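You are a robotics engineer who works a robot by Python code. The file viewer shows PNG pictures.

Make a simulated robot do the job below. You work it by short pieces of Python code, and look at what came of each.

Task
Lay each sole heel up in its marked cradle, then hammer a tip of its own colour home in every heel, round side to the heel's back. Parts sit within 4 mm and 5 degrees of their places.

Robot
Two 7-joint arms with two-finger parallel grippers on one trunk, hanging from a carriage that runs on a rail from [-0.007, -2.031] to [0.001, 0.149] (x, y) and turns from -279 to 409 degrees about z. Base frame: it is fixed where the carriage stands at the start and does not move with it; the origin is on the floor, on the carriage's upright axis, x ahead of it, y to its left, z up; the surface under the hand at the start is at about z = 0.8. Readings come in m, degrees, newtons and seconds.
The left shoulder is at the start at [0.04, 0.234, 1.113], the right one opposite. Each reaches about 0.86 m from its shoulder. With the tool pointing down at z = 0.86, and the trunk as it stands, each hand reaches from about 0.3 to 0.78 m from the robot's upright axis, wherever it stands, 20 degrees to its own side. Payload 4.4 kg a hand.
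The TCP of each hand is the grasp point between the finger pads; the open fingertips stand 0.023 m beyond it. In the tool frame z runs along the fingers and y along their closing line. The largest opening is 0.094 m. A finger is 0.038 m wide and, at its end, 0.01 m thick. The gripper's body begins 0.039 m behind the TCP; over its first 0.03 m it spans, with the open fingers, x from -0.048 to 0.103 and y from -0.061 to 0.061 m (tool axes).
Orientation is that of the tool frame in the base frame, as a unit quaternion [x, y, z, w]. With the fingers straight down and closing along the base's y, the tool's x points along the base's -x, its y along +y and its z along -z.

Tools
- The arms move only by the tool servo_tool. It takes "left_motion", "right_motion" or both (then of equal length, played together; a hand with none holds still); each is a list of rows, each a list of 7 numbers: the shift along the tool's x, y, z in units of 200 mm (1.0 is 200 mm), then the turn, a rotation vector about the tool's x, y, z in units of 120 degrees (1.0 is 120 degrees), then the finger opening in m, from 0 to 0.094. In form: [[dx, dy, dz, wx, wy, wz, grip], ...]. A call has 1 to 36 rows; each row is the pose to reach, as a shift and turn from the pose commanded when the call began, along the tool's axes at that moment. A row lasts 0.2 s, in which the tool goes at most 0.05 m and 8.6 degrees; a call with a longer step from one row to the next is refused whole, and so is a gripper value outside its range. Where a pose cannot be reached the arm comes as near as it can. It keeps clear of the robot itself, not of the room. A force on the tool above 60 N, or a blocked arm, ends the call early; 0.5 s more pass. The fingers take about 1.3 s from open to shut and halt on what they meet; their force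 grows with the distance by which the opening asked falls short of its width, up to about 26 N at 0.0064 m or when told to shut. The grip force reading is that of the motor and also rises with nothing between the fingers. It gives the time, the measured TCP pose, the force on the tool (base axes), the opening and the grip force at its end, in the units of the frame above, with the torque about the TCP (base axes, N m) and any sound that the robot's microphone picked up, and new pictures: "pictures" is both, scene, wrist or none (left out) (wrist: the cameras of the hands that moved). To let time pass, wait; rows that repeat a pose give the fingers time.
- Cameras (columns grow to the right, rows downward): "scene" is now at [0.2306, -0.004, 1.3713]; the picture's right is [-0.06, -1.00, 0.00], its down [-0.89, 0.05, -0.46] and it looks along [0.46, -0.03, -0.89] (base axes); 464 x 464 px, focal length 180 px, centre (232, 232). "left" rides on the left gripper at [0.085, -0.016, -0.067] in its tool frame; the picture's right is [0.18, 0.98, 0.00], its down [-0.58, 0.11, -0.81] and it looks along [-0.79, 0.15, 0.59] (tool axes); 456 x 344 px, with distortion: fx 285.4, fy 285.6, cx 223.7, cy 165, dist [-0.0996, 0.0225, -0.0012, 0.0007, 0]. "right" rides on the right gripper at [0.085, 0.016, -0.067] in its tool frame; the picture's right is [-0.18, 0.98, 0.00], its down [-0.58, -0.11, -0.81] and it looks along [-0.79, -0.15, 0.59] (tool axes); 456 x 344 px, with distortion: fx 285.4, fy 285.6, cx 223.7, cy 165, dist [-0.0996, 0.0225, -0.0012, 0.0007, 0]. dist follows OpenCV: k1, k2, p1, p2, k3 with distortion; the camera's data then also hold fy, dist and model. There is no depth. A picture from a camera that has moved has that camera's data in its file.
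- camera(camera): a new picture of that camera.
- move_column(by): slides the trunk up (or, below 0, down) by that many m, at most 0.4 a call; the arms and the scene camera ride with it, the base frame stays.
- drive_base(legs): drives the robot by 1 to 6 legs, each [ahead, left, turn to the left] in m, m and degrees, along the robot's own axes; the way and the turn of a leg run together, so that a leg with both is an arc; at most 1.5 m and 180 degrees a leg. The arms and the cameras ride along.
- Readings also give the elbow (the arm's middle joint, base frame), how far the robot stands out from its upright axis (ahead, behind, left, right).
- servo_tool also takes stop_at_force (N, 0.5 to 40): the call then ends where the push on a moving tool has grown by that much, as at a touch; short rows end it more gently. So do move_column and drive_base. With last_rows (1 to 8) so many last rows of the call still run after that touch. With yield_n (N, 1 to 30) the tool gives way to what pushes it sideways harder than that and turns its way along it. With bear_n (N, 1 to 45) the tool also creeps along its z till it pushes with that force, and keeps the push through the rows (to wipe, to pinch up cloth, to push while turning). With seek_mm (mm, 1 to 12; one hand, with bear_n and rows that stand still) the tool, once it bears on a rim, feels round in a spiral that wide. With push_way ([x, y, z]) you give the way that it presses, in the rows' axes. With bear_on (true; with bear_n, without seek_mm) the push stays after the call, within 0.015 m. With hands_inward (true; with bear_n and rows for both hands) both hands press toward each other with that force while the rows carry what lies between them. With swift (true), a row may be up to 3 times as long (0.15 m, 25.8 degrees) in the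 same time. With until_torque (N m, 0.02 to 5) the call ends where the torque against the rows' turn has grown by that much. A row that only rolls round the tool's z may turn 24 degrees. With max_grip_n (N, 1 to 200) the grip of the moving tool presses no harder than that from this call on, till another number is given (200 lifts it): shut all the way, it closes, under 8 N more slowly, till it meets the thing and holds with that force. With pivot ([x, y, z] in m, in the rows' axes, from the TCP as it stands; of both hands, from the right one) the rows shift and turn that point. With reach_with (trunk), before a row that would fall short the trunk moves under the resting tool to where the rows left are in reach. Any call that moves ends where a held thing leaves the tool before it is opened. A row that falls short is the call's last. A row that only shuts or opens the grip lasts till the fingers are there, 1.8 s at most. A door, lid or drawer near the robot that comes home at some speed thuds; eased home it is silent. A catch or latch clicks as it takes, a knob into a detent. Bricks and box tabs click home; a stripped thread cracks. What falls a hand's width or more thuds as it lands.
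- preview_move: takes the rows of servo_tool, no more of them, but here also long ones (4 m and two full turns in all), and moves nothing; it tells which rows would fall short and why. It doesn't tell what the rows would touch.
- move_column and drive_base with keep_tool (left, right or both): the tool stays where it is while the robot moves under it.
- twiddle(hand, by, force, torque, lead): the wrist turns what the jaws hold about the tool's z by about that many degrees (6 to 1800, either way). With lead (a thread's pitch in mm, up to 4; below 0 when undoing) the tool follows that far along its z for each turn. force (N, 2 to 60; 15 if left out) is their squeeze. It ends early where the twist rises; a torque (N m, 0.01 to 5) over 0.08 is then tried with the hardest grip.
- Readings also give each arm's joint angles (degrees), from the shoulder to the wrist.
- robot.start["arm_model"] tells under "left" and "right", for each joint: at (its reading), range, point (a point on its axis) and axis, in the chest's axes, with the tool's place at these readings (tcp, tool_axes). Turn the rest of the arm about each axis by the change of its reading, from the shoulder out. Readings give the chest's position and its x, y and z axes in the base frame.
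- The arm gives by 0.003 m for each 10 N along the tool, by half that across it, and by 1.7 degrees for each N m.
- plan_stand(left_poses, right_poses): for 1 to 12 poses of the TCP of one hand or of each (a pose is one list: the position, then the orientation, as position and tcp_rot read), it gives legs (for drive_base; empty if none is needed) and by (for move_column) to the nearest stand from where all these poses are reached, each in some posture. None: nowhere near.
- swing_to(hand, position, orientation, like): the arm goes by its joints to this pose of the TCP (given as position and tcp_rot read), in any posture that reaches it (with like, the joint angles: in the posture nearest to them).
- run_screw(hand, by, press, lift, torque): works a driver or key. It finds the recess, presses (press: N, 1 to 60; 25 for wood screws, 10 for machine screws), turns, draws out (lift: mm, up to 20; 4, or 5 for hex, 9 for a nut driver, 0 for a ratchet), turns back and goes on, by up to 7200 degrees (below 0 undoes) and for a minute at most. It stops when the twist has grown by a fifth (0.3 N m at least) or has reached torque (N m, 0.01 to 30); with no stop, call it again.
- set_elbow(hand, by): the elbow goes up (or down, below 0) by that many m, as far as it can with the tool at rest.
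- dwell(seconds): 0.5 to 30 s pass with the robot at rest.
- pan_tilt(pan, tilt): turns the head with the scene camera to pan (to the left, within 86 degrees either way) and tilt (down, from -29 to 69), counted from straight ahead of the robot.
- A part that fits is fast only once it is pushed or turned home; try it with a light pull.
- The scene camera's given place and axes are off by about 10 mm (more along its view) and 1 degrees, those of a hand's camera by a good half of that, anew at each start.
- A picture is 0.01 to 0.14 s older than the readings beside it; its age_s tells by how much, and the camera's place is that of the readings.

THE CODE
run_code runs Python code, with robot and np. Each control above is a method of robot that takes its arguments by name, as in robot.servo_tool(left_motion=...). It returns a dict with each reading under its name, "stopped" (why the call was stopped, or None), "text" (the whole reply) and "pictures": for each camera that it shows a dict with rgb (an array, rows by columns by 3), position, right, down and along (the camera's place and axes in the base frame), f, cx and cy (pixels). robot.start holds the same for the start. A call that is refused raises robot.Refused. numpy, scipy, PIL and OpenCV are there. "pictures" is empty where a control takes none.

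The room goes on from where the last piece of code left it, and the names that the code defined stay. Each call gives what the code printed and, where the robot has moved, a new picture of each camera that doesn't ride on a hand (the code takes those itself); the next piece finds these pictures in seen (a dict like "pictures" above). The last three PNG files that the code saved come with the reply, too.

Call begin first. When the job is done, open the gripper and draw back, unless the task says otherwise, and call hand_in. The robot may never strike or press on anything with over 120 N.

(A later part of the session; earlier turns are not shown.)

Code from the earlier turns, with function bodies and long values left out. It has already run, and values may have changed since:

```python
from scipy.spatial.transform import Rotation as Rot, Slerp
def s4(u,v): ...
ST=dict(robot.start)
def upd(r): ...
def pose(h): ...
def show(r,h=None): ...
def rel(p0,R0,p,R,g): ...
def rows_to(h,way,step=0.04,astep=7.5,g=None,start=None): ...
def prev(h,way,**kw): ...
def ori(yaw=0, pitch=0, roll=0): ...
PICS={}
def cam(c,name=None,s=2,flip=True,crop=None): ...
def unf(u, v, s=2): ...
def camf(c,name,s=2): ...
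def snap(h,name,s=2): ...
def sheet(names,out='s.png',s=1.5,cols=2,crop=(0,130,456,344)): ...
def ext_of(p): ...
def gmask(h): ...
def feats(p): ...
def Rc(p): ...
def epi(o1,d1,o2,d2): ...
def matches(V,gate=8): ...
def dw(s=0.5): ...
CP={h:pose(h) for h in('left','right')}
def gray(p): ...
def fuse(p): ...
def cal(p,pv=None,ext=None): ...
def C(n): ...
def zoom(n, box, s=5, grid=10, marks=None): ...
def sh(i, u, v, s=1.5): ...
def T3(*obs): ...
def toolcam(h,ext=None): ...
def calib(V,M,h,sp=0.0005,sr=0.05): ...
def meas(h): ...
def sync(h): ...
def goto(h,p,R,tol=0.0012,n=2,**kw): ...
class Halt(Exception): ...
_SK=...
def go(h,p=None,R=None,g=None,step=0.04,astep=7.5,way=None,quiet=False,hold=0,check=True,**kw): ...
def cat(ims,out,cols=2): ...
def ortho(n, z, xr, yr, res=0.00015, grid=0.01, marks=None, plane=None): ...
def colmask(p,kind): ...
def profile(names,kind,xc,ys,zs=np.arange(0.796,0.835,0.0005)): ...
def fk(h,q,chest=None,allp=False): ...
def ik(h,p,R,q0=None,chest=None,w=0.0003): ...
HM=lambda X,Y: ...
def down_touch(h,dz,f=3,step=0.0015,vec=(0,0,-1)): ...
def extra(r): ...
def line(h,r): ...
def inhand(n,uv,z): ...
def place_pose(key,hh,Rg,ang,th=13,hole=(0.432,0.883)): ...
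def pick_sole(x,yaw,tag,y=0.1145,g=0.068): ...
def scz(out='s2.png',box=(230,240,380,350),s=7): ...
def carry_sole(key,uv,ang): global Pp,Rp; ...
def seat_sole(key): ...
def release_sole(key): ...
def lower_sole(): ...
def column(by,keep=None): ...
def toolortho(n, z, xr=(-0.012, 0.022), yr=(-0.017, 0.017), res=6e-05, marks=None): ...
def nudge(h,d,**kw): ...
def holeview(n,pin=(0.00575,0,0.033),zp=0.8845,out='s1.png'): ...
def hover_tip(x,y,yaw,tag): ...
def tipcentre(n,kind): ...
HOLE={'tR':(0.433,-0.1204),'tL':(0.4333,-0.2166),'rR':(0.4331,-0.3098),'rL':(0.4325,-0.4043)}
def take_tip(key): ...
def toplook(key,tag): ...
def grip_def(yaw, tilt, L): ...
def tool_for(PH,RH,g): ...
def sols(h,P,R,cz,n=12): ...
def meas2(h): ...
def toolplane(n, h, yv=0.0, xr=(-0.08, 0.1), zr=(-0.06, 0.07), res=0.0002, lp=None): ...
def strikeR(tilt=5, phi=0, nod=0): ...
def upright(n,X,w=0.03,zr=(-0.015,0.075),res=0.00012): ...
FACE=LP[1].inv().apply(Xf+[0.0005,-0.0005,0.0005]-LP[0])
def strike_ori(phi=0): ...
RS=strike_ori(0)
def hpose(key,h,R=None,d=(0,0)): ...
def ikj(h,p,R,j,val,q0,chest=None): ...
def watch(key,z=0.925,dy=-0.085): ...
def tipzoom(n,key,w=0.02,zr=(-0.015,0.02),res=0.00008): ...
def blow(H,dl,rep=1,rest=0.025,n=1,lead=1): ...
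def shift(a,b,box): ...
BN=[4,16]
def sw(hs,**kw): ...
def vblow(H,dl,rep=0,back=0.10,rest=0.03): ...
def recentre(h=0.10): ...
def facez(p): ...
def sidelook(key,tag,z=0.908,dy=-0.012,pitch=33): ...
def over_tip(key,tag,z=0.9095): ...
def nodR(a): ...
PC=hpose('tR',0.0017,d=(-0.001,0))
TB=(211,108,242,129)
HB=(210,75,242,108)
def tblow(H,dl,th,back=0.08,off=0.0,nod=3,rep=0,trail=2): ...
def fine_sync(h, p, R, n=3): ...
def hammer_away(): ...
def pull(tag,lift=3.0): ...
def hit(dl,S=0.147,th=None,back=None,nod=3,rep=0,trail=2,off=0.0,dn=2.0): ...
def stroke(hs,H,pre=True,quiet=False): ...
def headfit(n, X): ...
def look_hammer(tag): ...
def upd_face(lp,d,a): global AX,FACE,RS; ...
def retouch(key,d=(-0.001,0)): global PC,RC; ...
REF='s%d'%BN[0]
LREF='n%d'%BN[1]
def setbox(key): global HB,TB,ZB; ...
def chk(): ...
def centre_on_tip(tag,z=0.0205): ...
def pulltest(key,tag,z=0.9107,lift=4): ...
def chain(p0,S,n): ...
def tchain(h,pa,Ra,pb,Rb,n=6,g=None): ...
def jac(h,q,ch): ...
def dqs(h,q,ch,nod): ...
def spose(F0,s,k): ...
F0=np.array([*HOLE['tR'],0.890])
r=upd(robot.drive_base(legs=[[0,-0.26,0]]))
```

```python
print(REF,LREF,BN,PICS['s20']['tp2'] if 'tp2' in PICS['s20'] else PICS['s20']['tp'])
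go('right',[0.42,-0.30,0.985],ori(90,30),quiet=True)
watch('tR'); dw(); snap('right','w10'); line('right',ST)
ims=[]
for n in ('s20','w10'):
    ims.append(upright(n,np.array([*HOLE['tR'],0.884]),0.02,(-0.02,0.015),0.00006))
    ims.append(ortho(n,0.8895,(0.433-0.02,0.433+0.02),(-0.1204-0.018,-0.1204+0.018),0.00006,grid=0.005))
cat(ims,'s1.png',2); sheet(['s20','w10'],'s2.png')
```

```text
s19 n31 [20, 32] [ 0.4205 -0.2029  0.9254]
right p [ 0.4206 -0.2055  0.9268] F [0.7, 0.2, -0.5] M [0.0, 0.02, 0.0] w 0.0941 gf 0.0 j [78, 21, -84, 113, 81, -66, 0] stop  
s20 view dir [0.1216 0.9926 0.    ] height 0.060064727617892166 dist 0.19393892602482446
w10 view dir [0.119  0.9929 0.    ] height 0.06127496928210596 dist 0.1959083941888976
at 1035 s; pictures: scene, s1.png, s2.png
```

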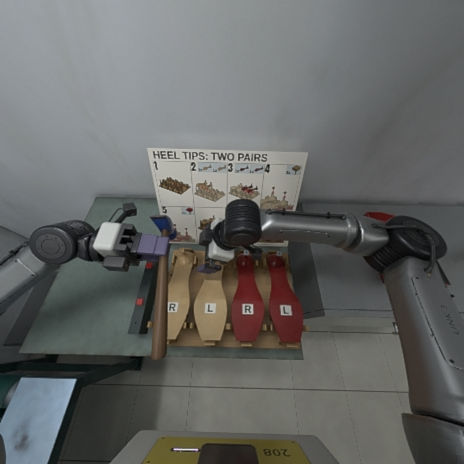

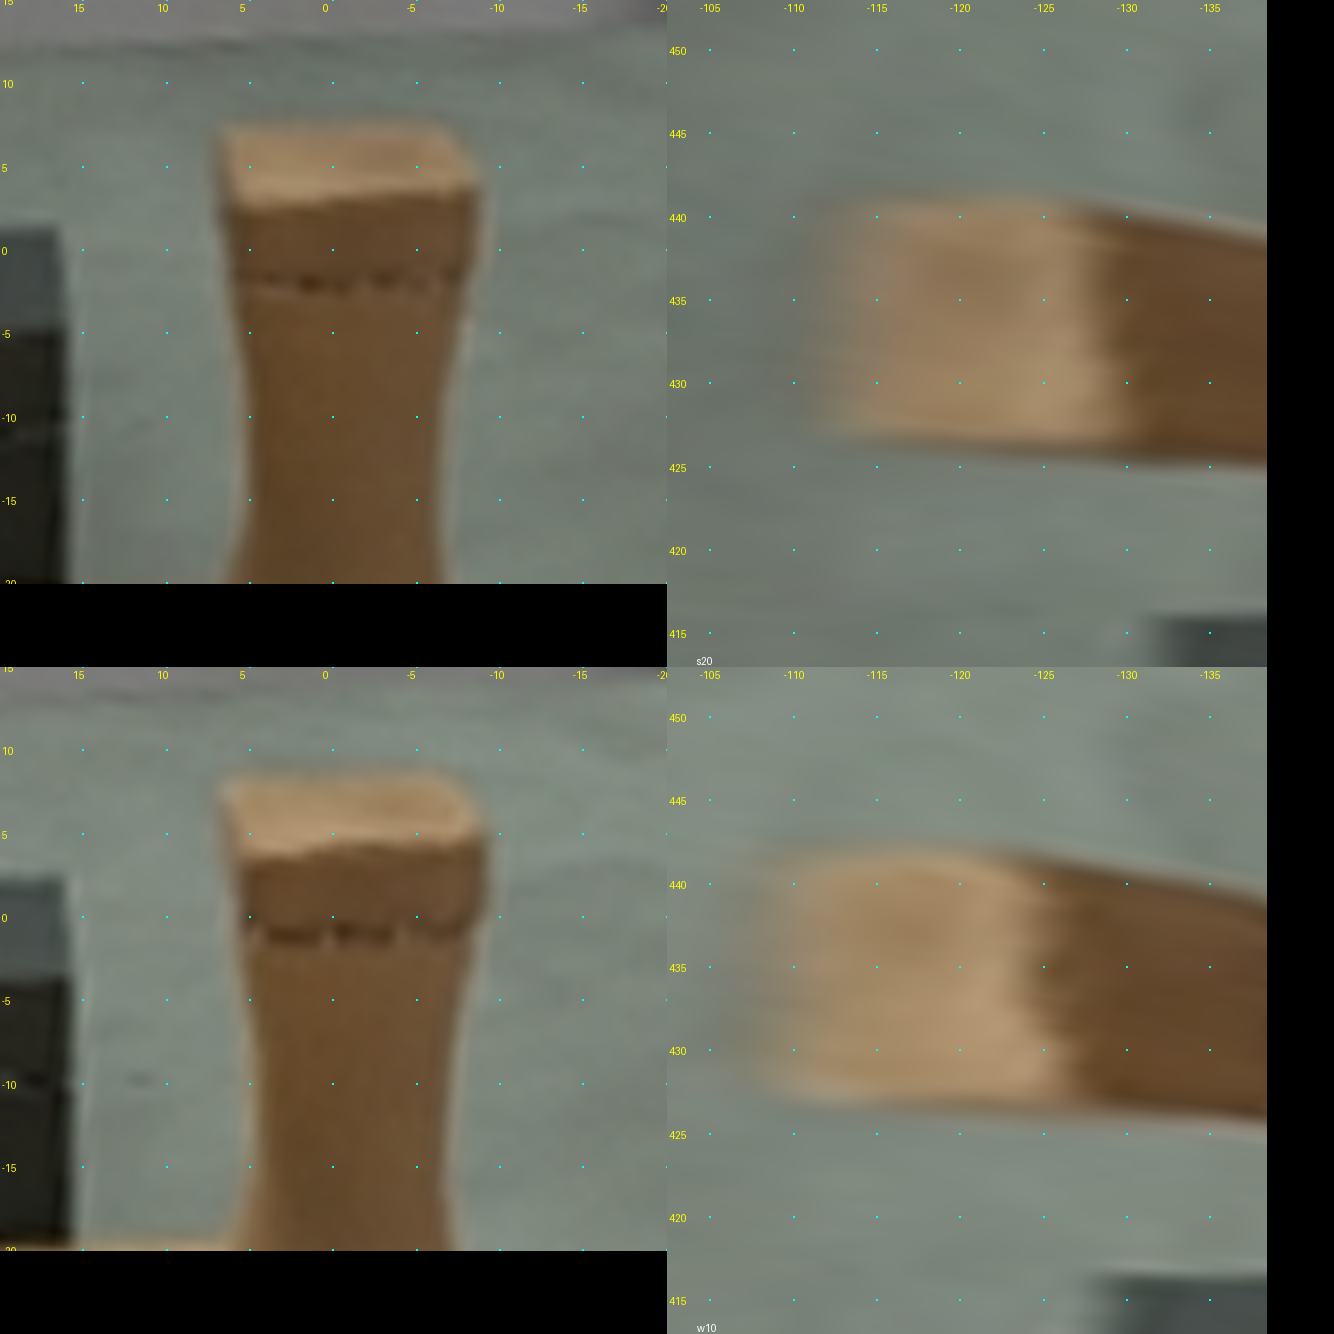

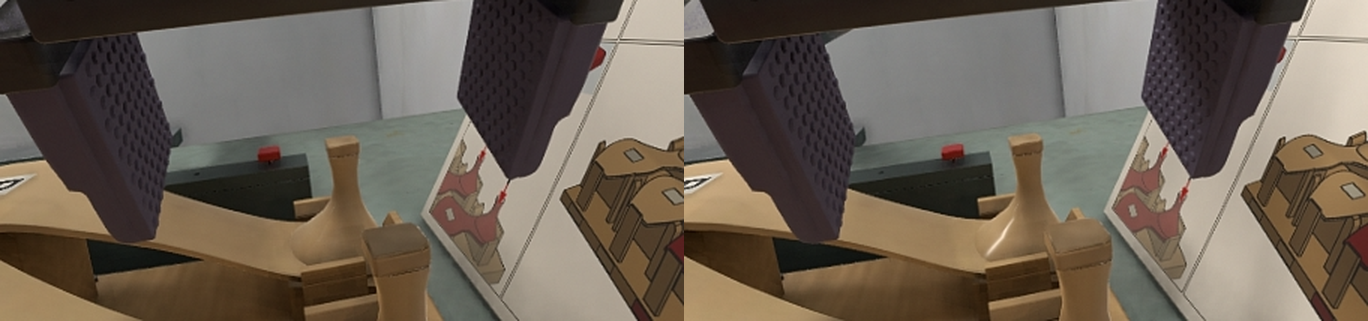

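```python
go('left',hpose('tR',0.04),RS,quiet=True,step=0.02)
f=retouch('tR',d=(0,0.001)); line('left',ST); print(ST['left_elbow'],PC)
snap('right','w11')
F0=PC+RS.apply(FACE); print(F0)
cat([upright('w11',np.array([*HOLE['tR'],0.889]),0.025,(-0.02,0.04),0.0001)],'s1.png'); sheet(['w11'],'s2.png',s=2.5,crop=(0,60,456,344))
go('left',*spose(F0,0.03,80),quiet=True,step=0.01)
```

```text
sync [ 0.4  1.1 -0.9] [ 0.16  0.02 -0.32]
left p [ 0.375  -0.1153  0.9379] F [0.3, 0.0, -3.9] M [0.06, 0.18, 0.0] w 0.0225 gf 26.5 j [26, 60, -38, 128, 125, -43, -154] stop stopped in row 10 (left hand): the force on the tool changed by as much as was asked; the  
contact face [ 0.4318 -0.1177  0.8895] off mm [-1.2  2.7] rot [ 0.2 -0.2  0.1]
left p [ 0.3747 -0.1131  0.9382] F [-1.5, 1.0, -4.5] M [0.04, 0.15, -0.03] w 0.0225 gf 25.9 j [26, 60, -38, 128, 126, -43, -154] stop  
[0.1552, 0.2815, 0.9247] [ 0.3762 -0.1144  0.9379]
[ 0.433  -0.1194  0.8894]
w11 view dir [0.1169 0.9931 0.    ] height 0.05542553018123808 dist 0.19646286687729153
at 1044 s; pictures: scene, s1.png, s2.png
```

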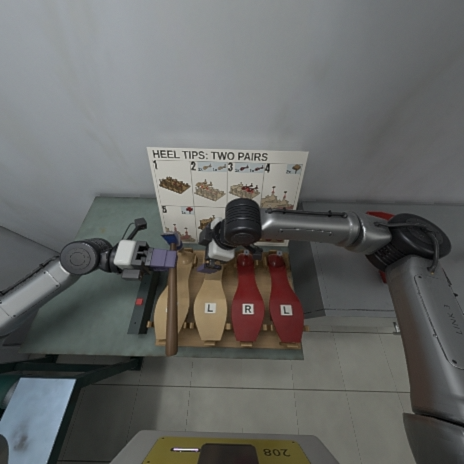

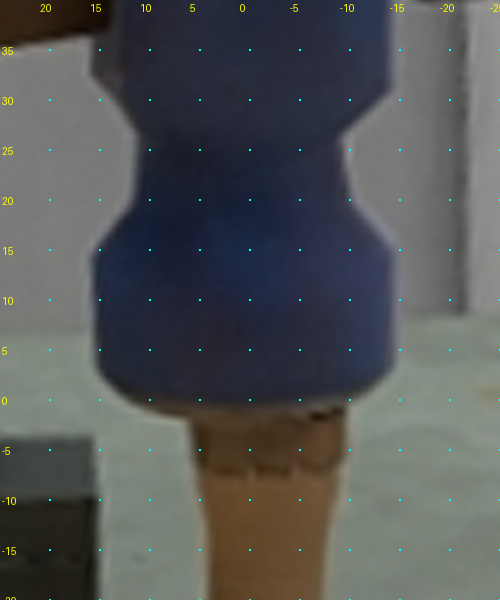

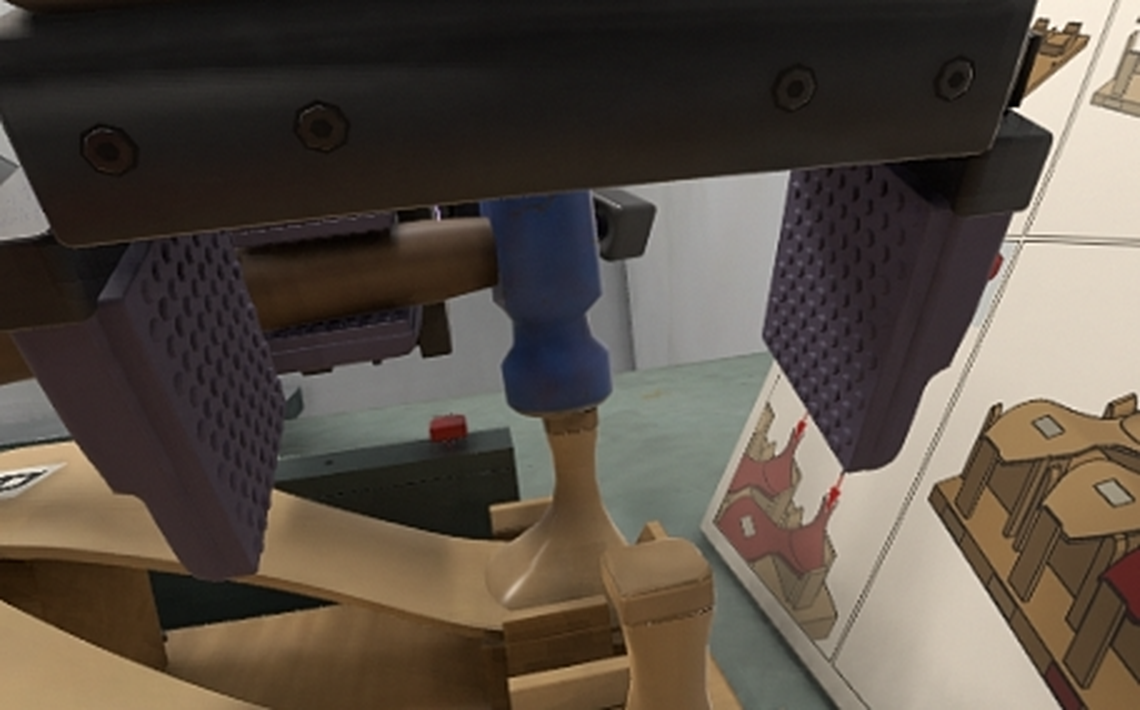

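```python
F0=F0+[0.002,0,0]; K=80
def blow(dl,S=0.16,n=1,rep=0,pre=1,back=None):
    # V stroke: from S*pre-dl down to -dl and back
    top=S*pre-dl; back=S-dl if back is None else back
    go('left',*spose(F0,top,K),quiet=True,check=False,step=0.03,hold=2)
    p0,R0=CP['left']; f=lambda s:rel(p0,R0,*spose(F0,s,K),0.0)
    seq=[top-S*(i+1) for i in range(pre)]+[-dl]*rep+[back]
    rows=[f(s) for s in seq]+[f(back)]*2
    t0=ST['time']; r=upd(robot.servo_tool(left_motion=rows,swift=True))
    CP['left']=pose('left') if r['stopped'] else spose(F0,back,K)
    print('dl',dl,'end',((np.array(r['left_position'])-spose(F0,back,K)[0])*1e3).round(1),'dt',round(r['time']-t0,1),'F',r['left_ft_force'],'w',r['left_grip_width'],'j',np.round(r['left_joint angles']).astype(int).tolist(),[l for l in r['text'].split('\n') if not l.startswith(_SK)])
    return r
go('left',*spose(F0,0.19,K),quiet=True,step=0.03,hold=1); snap('left','n40'); line('left',ST)
p0,R0=CP['left']; rows=[rel(p0,R0,*spose(F0,s,K),0.0) for s in [0.03,0.19]*4]
t0=ST['time']; r=upd(robot.servo_tool(left_motion=rows,swift=True)); print('rows 1.6 s, dt',r['time']-t0,extra(r)); line('left',r)
dw(); snap('left','n41'); snap('right','s41'); print(shift('n40','n41',(385,45,440,90)),shift('n40','n41',(200,15,280,50)))
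REF='s41'; LREF='n41'; BN=[41,41]; setbox('tR')
blow(45); chk()
```

```text
left p [ 0.3645 -0.1131  1.1092] F [-0.8, 0.1, -4.5] M [-0.01, 0.19, 0.02] w 0.0225 gf 26.2 j [46, 62, -30, 136, 124, -44, -137] stop  
rows 1.6 s, dt 2.7999999999999545 []
left p [ 0.3642 -0.1104  1.1195] F [1.0, 0.6, -5.1] M [0.04, 0.16, -0.02] w 0.0225 gf 26.7 j [37, 43, -8, 135, 112, -65, -123] stop  
[0.0, -0.35] [-0.02, -0.45]
Traceback (most recent call last):
  File "code129", line 19, in <module>
    blow(45); chk()
    ~~~~^^^^
  File "code129", line 6, in blow
    go('left',*spose(F0,top,K),quiet=True,check=False,step=0.03,hold=2)
    ~~^^^^^^^^^^^^^^^^^^^^^^^^^^^^^^^^^^^^^^^^^^^^^^^^^^^^^^^^^^^^^^^^^
  File "code14", line 10, in go
    assert len(rows)<=36,len(rows)
           ^^^^^^^^^^^^^
AssertionError: 1503
at 1049 s; pictures: scene
```

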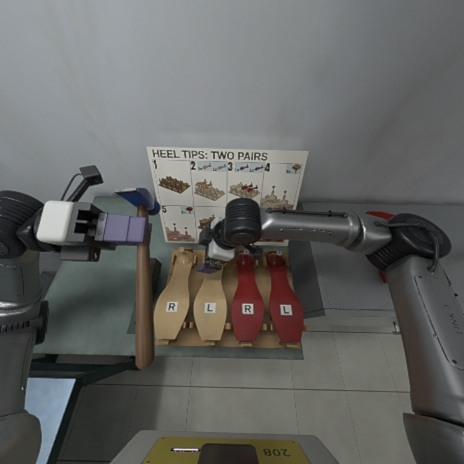

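```python
print(ST['left_elbow'],ST['chest position'],CP['left'][0])
def chest(): return (np.array(ST['chest position']),ST['robot x, y, heading'][2])
def elbow_at(s):
    a=np.array(ST['left_joint angles']); s0=CP['left'][0][2]+CP['left'][1].apply(FACE)[2]-F0[2]
    for t in np.linspace(s0,s,5): a,e1,e2=ik('left',*spose(F0,t,K),a,chest())
    return fk('left',a,chest(),allp=True)[3].round(3),a.round()
print(elbow_at(0),elbow_at(-0.06))
r=upd(robot.set_elbow(hand='left',by=0.09)); line('left',r); print(ST['left_elbow']); print(elbow_at(0),elbow_at(-0.06))
```

```text
[0.2317, 0.222, 0.8994] [-0.0017, -0.2662, 1.1004] [ 0.3674 -0.1144  1.1113]
(array([0.132, 0.204, 0.823]), array([  12.,   40.,  -13.,  127.,  109.,  -65., -140.])) (array([0.113, 0.195, 0.81 ]), array([   8.,   39.,  -15.,  121.,  109.,  -66., -145.]))
left p [ 0.3656 -0.1087  1.119 ] F [-0.2, 0.6, -4.7] M [0.03, 0.15, 0.0] w 0.0225 gf 26.2 j [45, 60, -25, 135, 123, -47, -134] stop  
[0.2063, 0.2855, 0.9819]
(array([0.151, 0.272, 0.909]), array([  22.,   57.,  -33.,  127.,  122.,  -46., -150.])) (array([0.141, 0.261, 0.888]), array([  18.,   54.,  -35.,  121.,  122.,  -48., -155.]))
at 1050 s; pictures: scene
```

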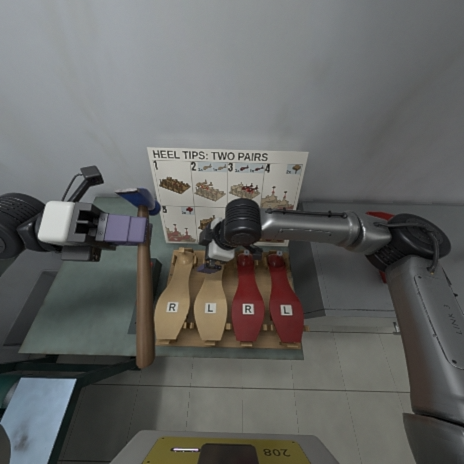

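```python
def fix_elbow(z0=0.935):
    e,q=elbow_at(0)
    if abs(e[2]-z0)>0.012: upd(robot.set_elbow(hand='left',by=float(np.clip(z0-e[2],-0.1,0.1))))
    e,q=elbow_at(0); assert e[2]>0.9 and q[6]>-165,(e,q)
def blow(dmm,S=0.16,rep=0,pre=1,back=None):
    assert 0<=dmm<=85 and S<=0.161
    dl=dmm*1e-3; top=S*pre-dl; back=S-dl if back is None else back
    fix_elbow()
    go('left',*spose(F0,top,K),quiet=True,check=False,step=0.02,hold=2)
    p0,R0=CP['left']; f=lambda s:rel(p0,R0,*spose(F0,s,K),0.0)
    e0=(np.array(ST['left_position'])-p0)*1e3
    seq=[top-S*(i+1) for i in range(pre)]+[-dl]*rep+[back]
    rows=[f(s) for s in seq]+[f(back)]*2
    t0=ST['time']; r=upd(robot.servo_tool(left_motion=rows,swift=True))
    CP['left']=pose('left') if r['stopped'] else spose(F0,back,K)
    print('dl',dmm,'start',e0.round(1),'end',((np.array(r['left_position'])-spose(F0,back,K)[0])*1e3).round(1),'dt',round(r['time']-t0,1),'F',r['left_ft_force'],'w',r['left_grip_width'],'j',np.round(r['left_joint angles']).astype(int).tolist(),[l for l in r['text'].split('\n') if not l.startswith(_SK)])
    return r
blow(45); chk()
```

```text
dl 45 start [-0.1  0.9  0.7] end [-2.3  0.3 -8.4] dt 1.8 F [0.0, 0.0, -5.0] w 0.0225 j [38, 63, -35, 134, 125, -41, -145] []
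s42 tip [0.81, -0.41] heel [0.82, -0.54] grip [1.19, 11.65] [-1.26, 7.65]
at 1055 s; pictures: scene, s2.png, s1.png
```

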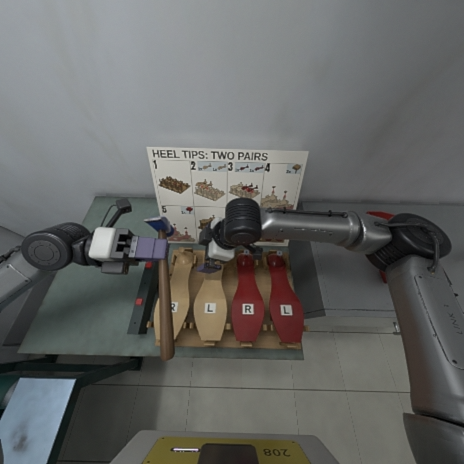

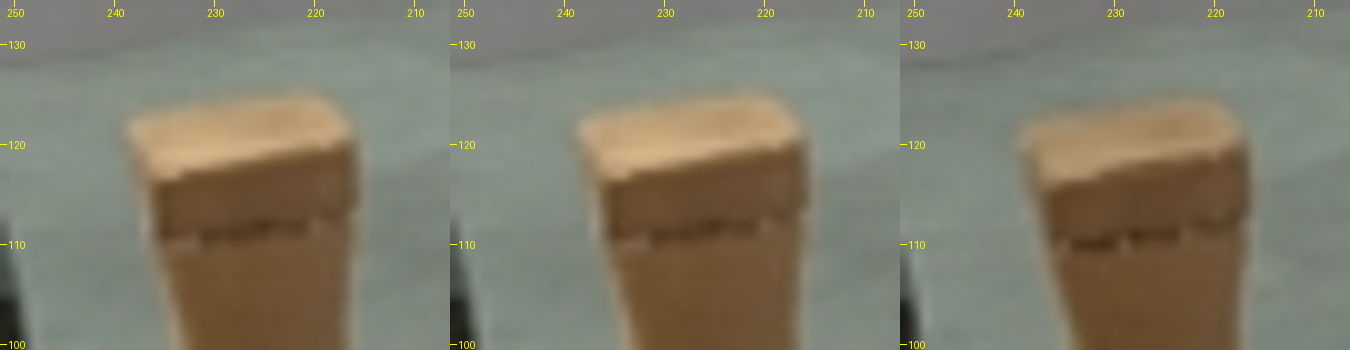

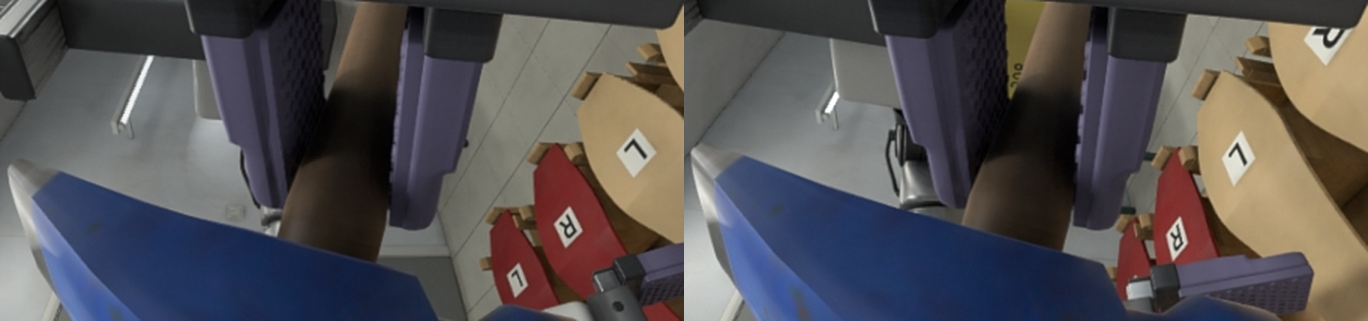

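```python
blow(45); chk()
blow(47); chk()
```

```text
dl 45 start [-2.6  0.2 -8.5] end [-3.3 -1.4  1.4] dt 1.4 F [0.8, 0.2, -5.4] w 0.0225 j [38, 63, -35, 135, 125, -41, -144] []
s43 tip [1.1, -0.64] heel [0.98, -0.71] grip [0.28, 3.58] [-0.8, 5.72]
dl 47 start [-3.5  0.   1.5] end [-2.2  0.3 -1.5] dt 1.8 F [-0.1, -0.4, -4.8] w 0.0225 j [38, 63, -35, 134, 125, -41, -144] []
s44 tip [0.83, -0.44] heel [0.81, -0.49] grip [1.32, 3.59] [-3.13, 8.12]
at 1060 s; pictures: scene, s2.png, s1.png
```

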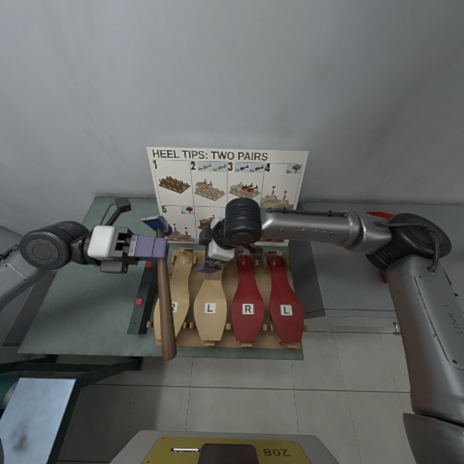

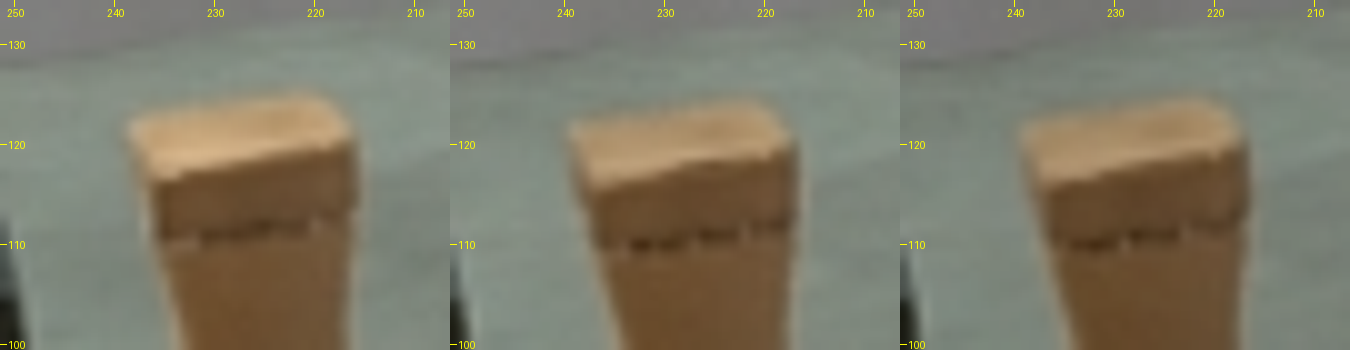

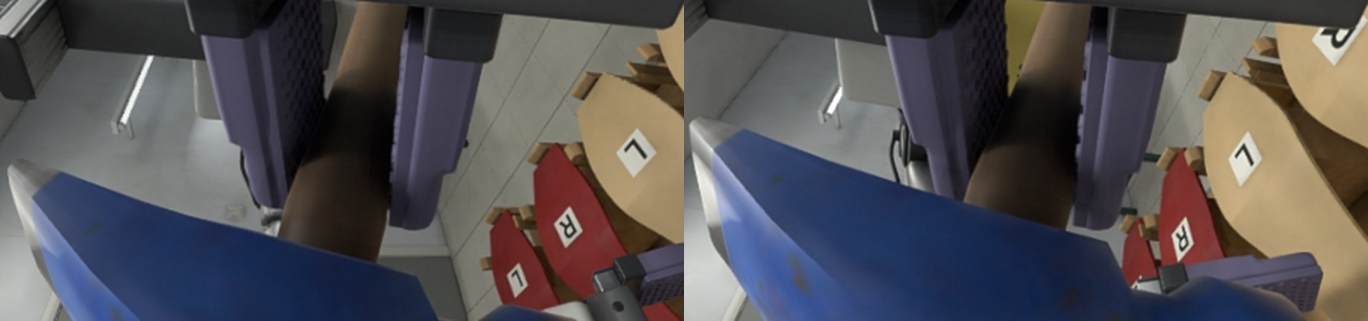

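```python
def hammer_aside(dy=0.14):
    fix_elbow()
    p,R=CP['left']; go('left',[0.365,F0[1]+dy,1.02],RS,quiet=True,step=0.03,hold=1); line('left',ST); print(ST['left_elbow'])
hammer_aside()
p=CP['right'][0]; go('right',[p[0],p[1],0.975],None,quiet=True)
pulltest('tR','y9')
```

```text
left p [0.3634 0.0198 1.0169] F [0.2, -0.9, -3.9] M [0.06, 0.17, 0.01] w 0.0225 gf 26.0 j [3, 65, 5, 124, 140, -66, -153] stop  
[0.0808, 0.3095, 0.9501]
sync [ 0.9 -1.  -0.4] [-0.46  0.15 -0.22]
[ 0.4373 -0.1185  0.9109] -1.3999999999999986 14.6
(np.float64(0.4499999999999993), np.float64(14.7))
right p [ 0.4371 -0.1204  0.9118] F [-0.1, 0.2, 1.0] M [-0.03, -0.02, 0.0] w 0.0143 gf 7.4 j [89, -4, -92, 87, 89, -88, 90] stop  
right p [ 0.436  -0.1209  0.9148] F [0.4, 0.5, 0.2] M [-0.02, 0.04, -0.01] w 0.0143 gf 7.7 j [89, -4, -92, 87, 89, -88, 90] stop
at 1084 s; pictures: scene, s1.png
```

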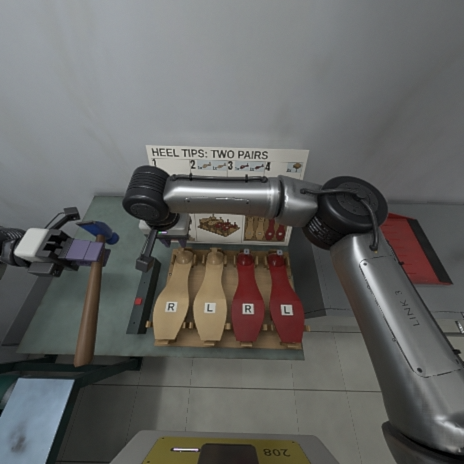

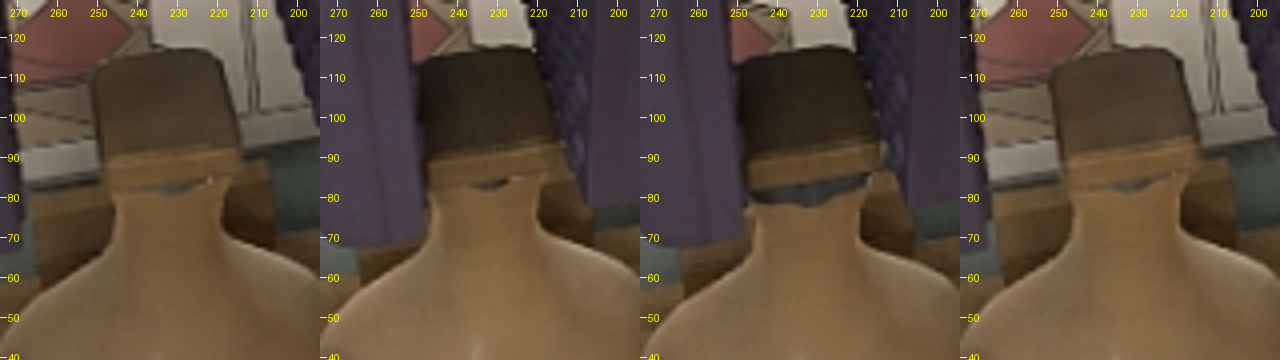

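```python
def look_hammer(tag,yl=None):
    yl=ST['chest position'][1]+0.2 if yl is None else yl
    go('right',[0.41,yl-0.2,0.985],ori(90,38),g=0.094,quiet=True)
    go('left',[0.35,yl,1.0],RS,quiet=True,step=0.02,hold=1); lp=meas('left')
    go('right',[0.41,yl-0.10,0.985],ori(90,38),quiet=True); dw(); snap('right',tag+'a')
    go('right',way=[([0.38,yl-0.13,0.98],ori(80,38)),([0.335,yl-0.09,0.975],ori(52,40))],quiet=True); dw(); snap('right',tag+'b')
    go('right',way=[([0.38,yl-0.13,0.98],ori(80,38)),([0.40,yl-0.18,0.985],ori(90,38))],quiet=True)
    X=lp[0]+lp[1].apply(FACE); cat([upright(tag+k,X,w=0.025) for k in'ba'],'s1.png'); sheet([tag+'a',tag+'b'],'s2.png',crop=(0,60,456,344)); return lp,X
go('right',[0.42,-0.2,0.985],ori(20,0),quiet=True)
lp,X=look_hammer('hf3'); line('left',ST); print(ST['left_elbow'])
```

```text
hf3b view dir [0.6682 0.744  0.    ] height 0.02434679219560487 dist 0.2211145889028894
hf3a view dir [0.0386 0.9993 0.    ] height 0.04155787465785521 dist 0.20542260645802096
left p [ 0.3491 -0.0681  0.9967] F [0.6, 0.1, -4.4] M [0.03, 0.15, 0.06] w 0.0225 gf 26.3 j [11, 58, -8, 133, 125, -56, -142] stop  
[0.1106, 0.284, 0.9064]
at 1095 s; pictures: scene, s1.png, s2.png
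```

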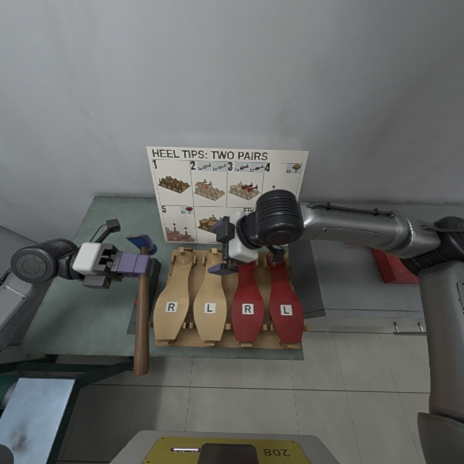

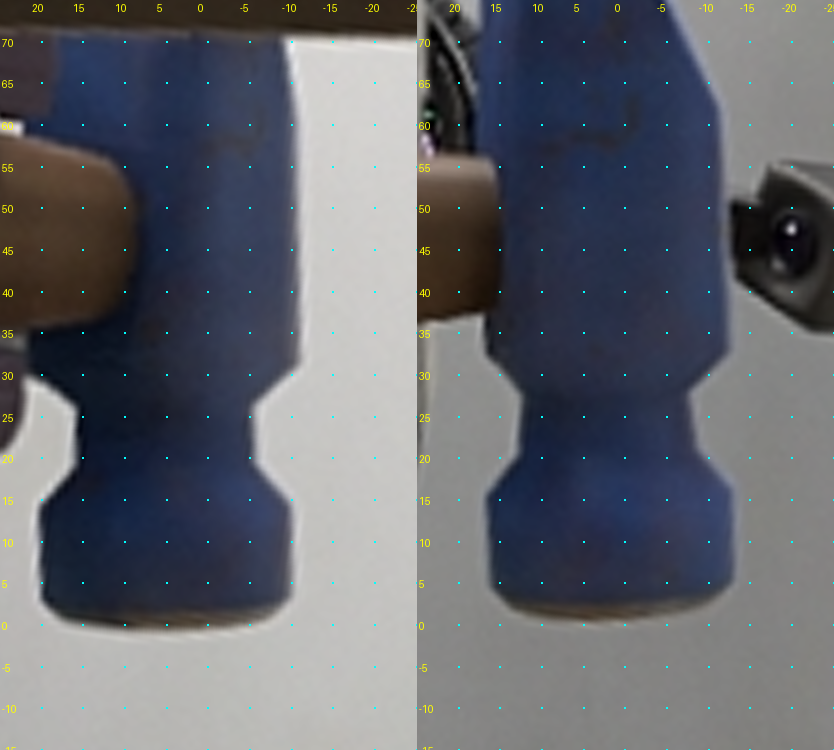

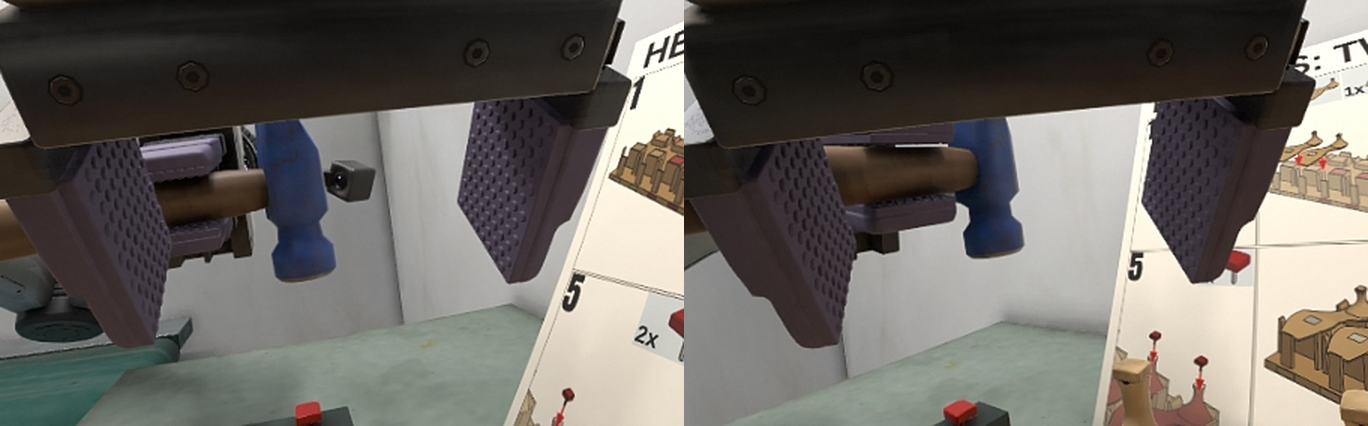

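```python
upd_face(lp,(-1.5,5.9,0.8),(-0.015,-0.005))
go('left',[0.35,-0.02,1.03],RS,quiet=True,step=0.02)
for i,(y,z,pt) in enumerate([(-0.38,0.97,35),(-0.38,0.935,5),(-0.26,0.935,5)]):
    go('right',[0.45,y,0.985],ori(0,pt),quiet=True)
    go('right',[0.46 if pt<10 else 0.48,y,z],ori(0,pt),quiet=True,step=0.015); dw(); snap('right','po%d'%i)
    go('right',[0.45,y,0.985],ori(0,pt),quiet=True)
sheet(['po0'],'s1.png',s=2.6,crop=(0,60,456,344)); sheet(['po1'],'s2.png',s=2.6,crop=(0,60,456,344)); sheet(['po2'],'s3.png',s=2.6,crop=(0,60,456,344))
```

```text
[ 0.0547 -0.0478  0.0083] [-0.0005  0.9818 -0.19  ] [-0.0001 -0.9818 -0.19  ]
at 1109 s; pictures: scene, s1.png, s2.png, s3.png
```

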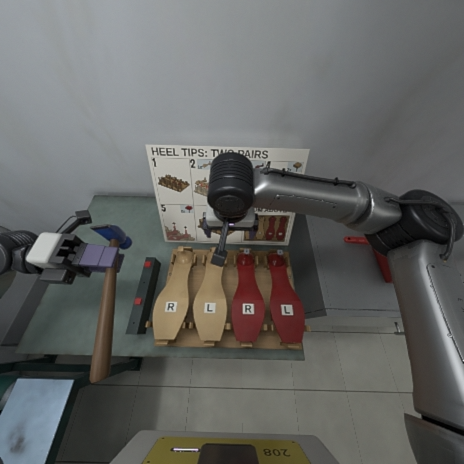

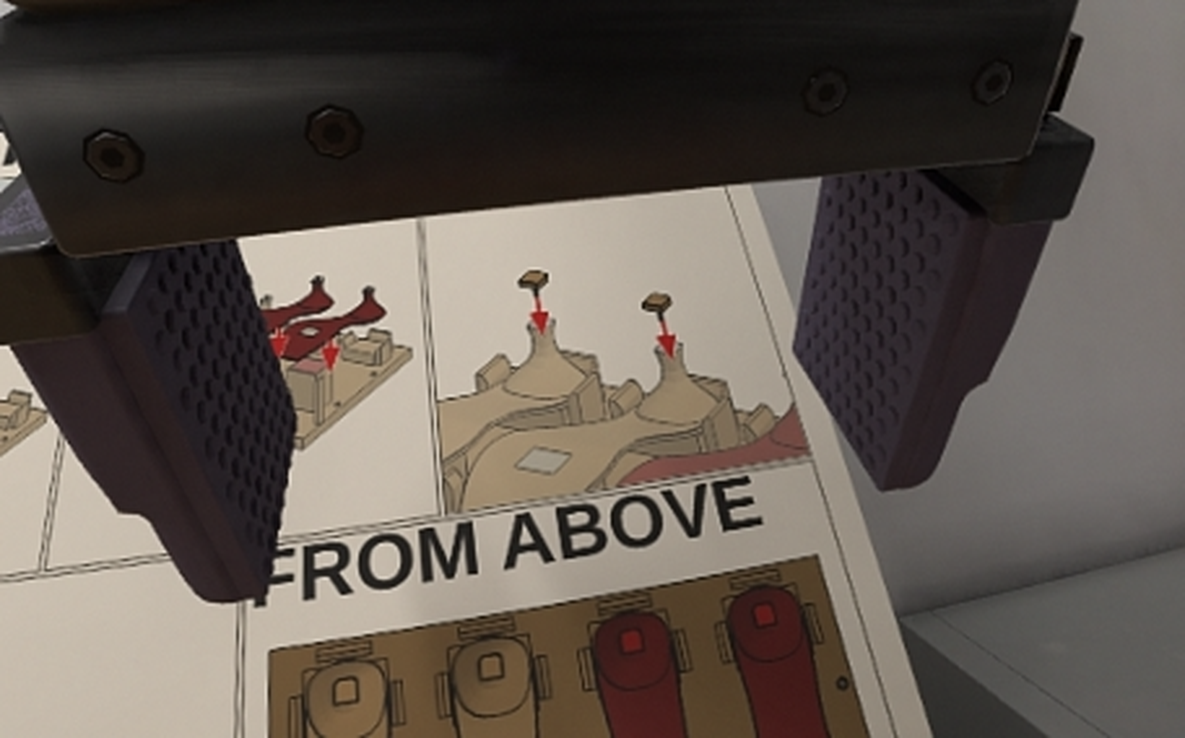

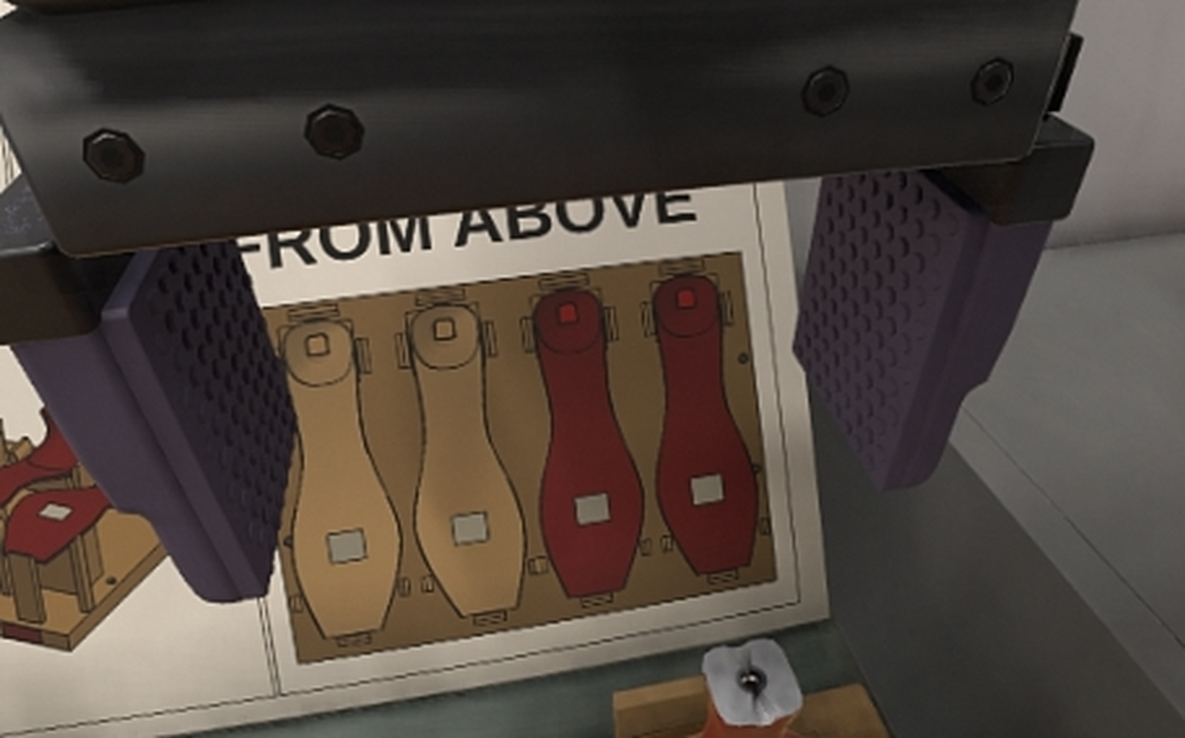

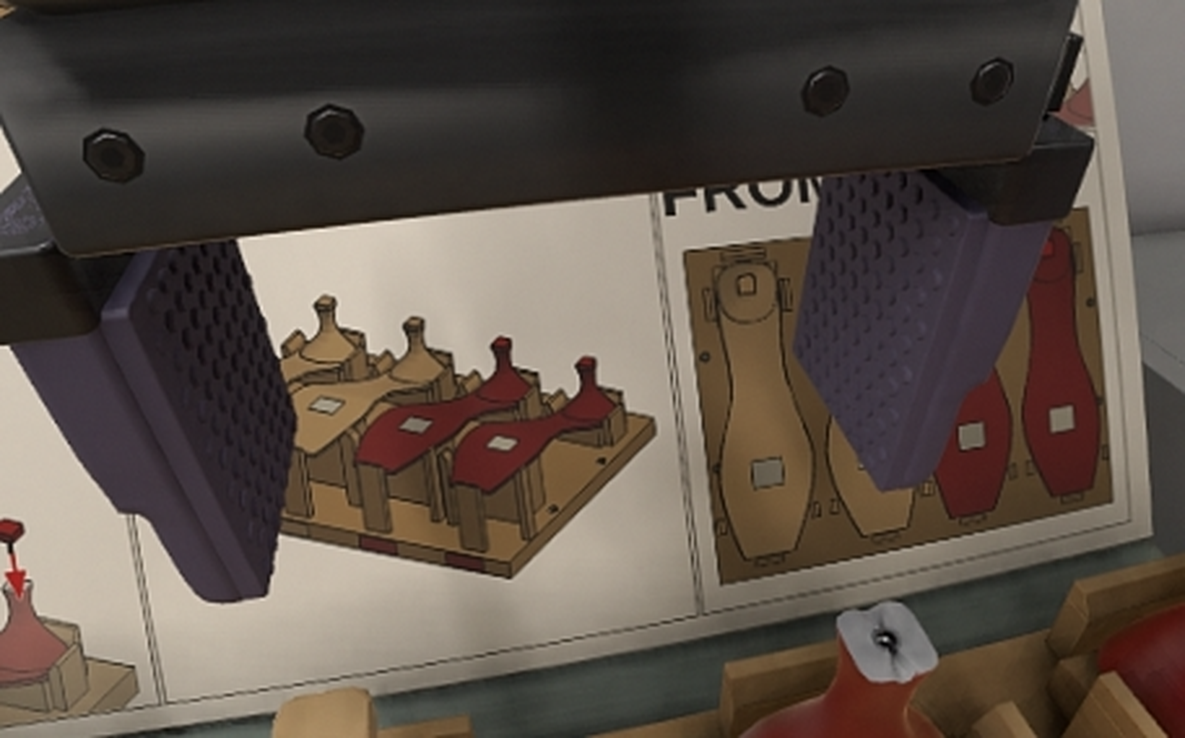

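```python
go('right',[0.42,-0.27,0.985],ori(90,30),quiet=True)
go('left',hpose('tR',0.08),RS,quiet=True,step=0.02); F0=np.array([*HOLE['tR'],0.8895]); fix_elbow()
go('left',hpose('tR',0.03),RS,quiet=True,step=0.015)
watch('tR')
f=retouch('tR',d=(0.002,0.001)); F0=PC+RS.apply(FACE)
dw(); snap('right','pr0'); snap('left','pl0'); REF='pr0'; setbox('tR')
TB2=(TB[0],TB[1]-3,TB[2],TB[1]+9)
for i in range(1,9):
    nudge('left',(0,0,-2.5),step=0.001); r=dw(0.8); snap('right','pr%d'%i)
    print(2.5*i,'z',round((r['left_position'][2]-PC[2])*1e3,1),'F',r['left_ft_force'],'M',r['left_moment'],'w',r['left_grip_width'],'tip',shift('pr0','pr%d'%i,TB2),'heel',shift('pr0','pr%d'%i,HB),extra(r))
    if r['left_ft_force'][2]>42 or r['left_grip_width']>0.0255: break
snap('left','pl1')
cat([zoom(n,(ZB[0]-8,ZB[1]-10,ZB[2]+8,ZB[3]+15),10) for n in('pr0','pr%d'%i)],'s2.png',2); sheet(['pl0','pl1'],'s1.png')
go('left',PC+[0,0,0.01],RS,quiet=True,step=0.004,check=False); dw(); snap('right','pr9')
```

```text
sync [-0.7  0.6 -1. ] [ 0.02 -0.04  0.32]
left p [ 0.3805 -0.1213  0.9388] F [0.1, -0.1, -3.7] M [0.0, 0.11, 0.02] w 0.0225 gf 26.3 j [30, 60, -42, 127, 127, -41, -153] stop stopped in row 12 (left hand): the force on the tool changed by as much as was asked; the  
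contact face [ 0.4353 -0.1201  0.8896] off mm [2.3 0.3] rot [ 0.1 -0.2 -0.1]
2.5 z -1.8 F [-0.8, -0.6, 2.4] M [0.01, -0.16, 0.01] w 0.0222 tip [0.01, -0.5] heel [0.25, -0.1] []
5.0 z -3.6 F [-1.0, 0.1, 4.6] M [-0.01, -0.24, -0.03] w 0.0222 tip [-0.17, -0.56] heel [0.29, -0.13] []
7.5 z -3.8 F [-1.8, -0.8, 8.8] M [-0.01, -0.41, -0.04] w 0.022 tip [-0.45, -0.49] heel [0.23, -0.07] []
10.0 z -4.8 F [-1.9, -0.1, 15.8] M [-0.02, -0.73, -0.06] w 0.0221 tip [0.34, -0.78] heel [0.93, -0.44] []
12.5 z -6.0 F [-3.4, 0.1, 19.7] M [0.02, -0.91, -0.03] w 0.0225 tip [0.1, -1.17] heel [0.66, -0.5] []
15.0 z -4.9 F [-3.1, -1.3, 24.7] M [-0.03, -1.12, -0.06] w 0.0227 tip [0.61, -1.63] heel [1.12, -0.66] []
17.5 z -7.1 F [-6.3, -0.5, 32.9] M [-0.12, -1.04, -0.07] w 0.0231 tip [0.63, -1.93] heel [1.17, -0.84] []
20.0 z -7.3 F [-5.8, -1.6, 42.0] M [-0.26, -0.99, -0.05] w 0.0231 tip [1.29, -2.02] heel [1.88, -1.18] []
at 1141 s; pictures: scene, s2.png, s1.png
```

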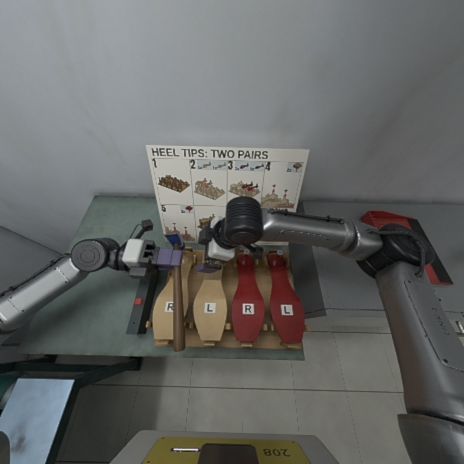

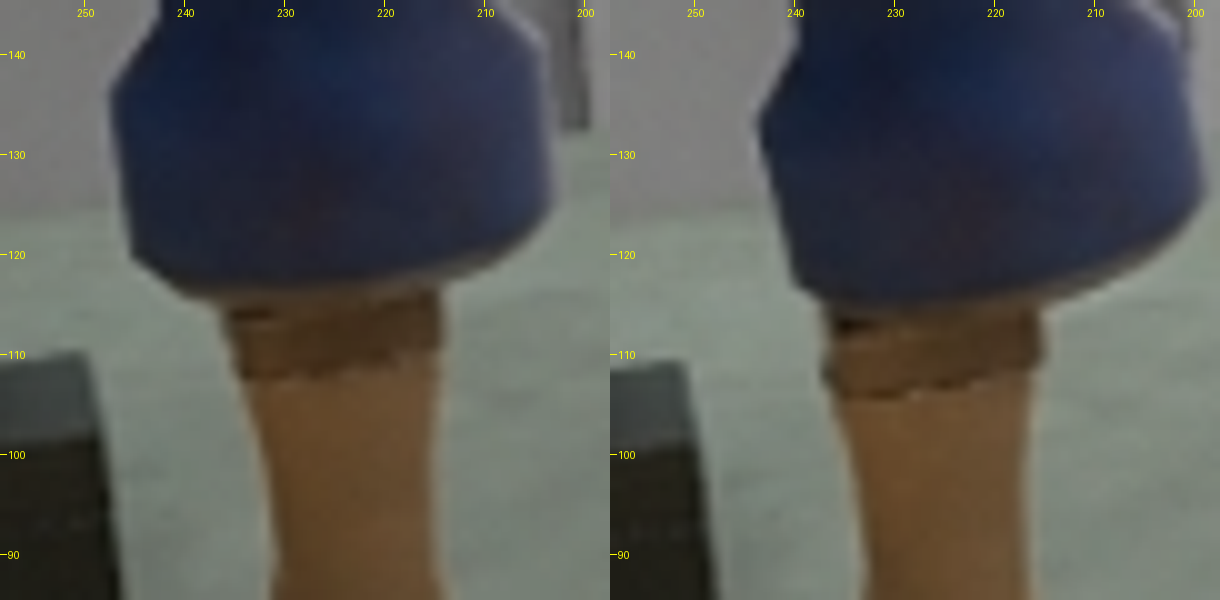

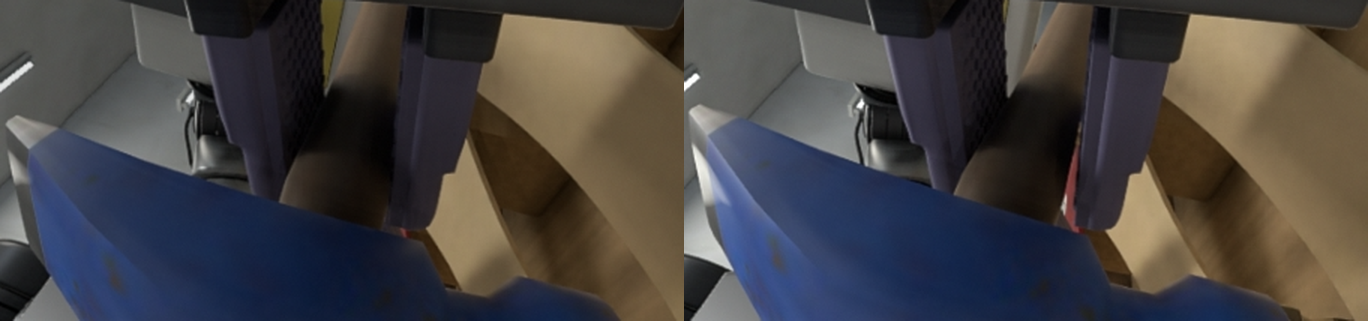

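```python
print(shift('pr0','pr9',TB2),shift('pr0','pr9',HB))
cat([zoom(n,(ZB[0]-8,ZB[1]-10,ZB[2]+8,ZB[3]+15),8) for n in('pr0','pr8','pr9')],'s2.png',3)
go('left',PC+[0,0,0.07],RS,quiet=True,step=0.02,check=False)
hammer_aside()
p=CP['right'][0]; go('right',[p[0],p[1],0.975],None,quiet=True)
pulltest('tR','y10')
```

```text
[-0.36, -1.3] [-0.17, -0.36]
left p [0.3643 0.0206 1.0169] F [0.2, 0.8, -5.0] M [0.05, 0.14, 0.02] w 0.0221 gf 25.9 j [3, 67, 4, 123, 142, -65, -154] stop  
[0.0815, 0.3158, 0.9532]
sync [-1.  -0.7  2.4] [ 0.18 -0.15  0.07]
[ 0.4382 -0.1188  0.9086] -0.3999999999999986 15.2
right p [ 0.437  -0.1181  0.9093] F [-0.8, 0.2, 0.2] M [-0.02, 0.01, -0.03] w 0.0146 gf 7.1 j [82, -4, -85, 87, 82, -95, 90] stop  
right p [ 0.4373 -0.1197  0.9133] F [0.8, 0.6, -1.0] M [0.0, 0.0, 0.02] w 0.0146 gf 7.0 j [82, -4, -85, 86, 82, -95, 90] stop
at 1166 s; pictures: scene, s2.png, s1.png
```

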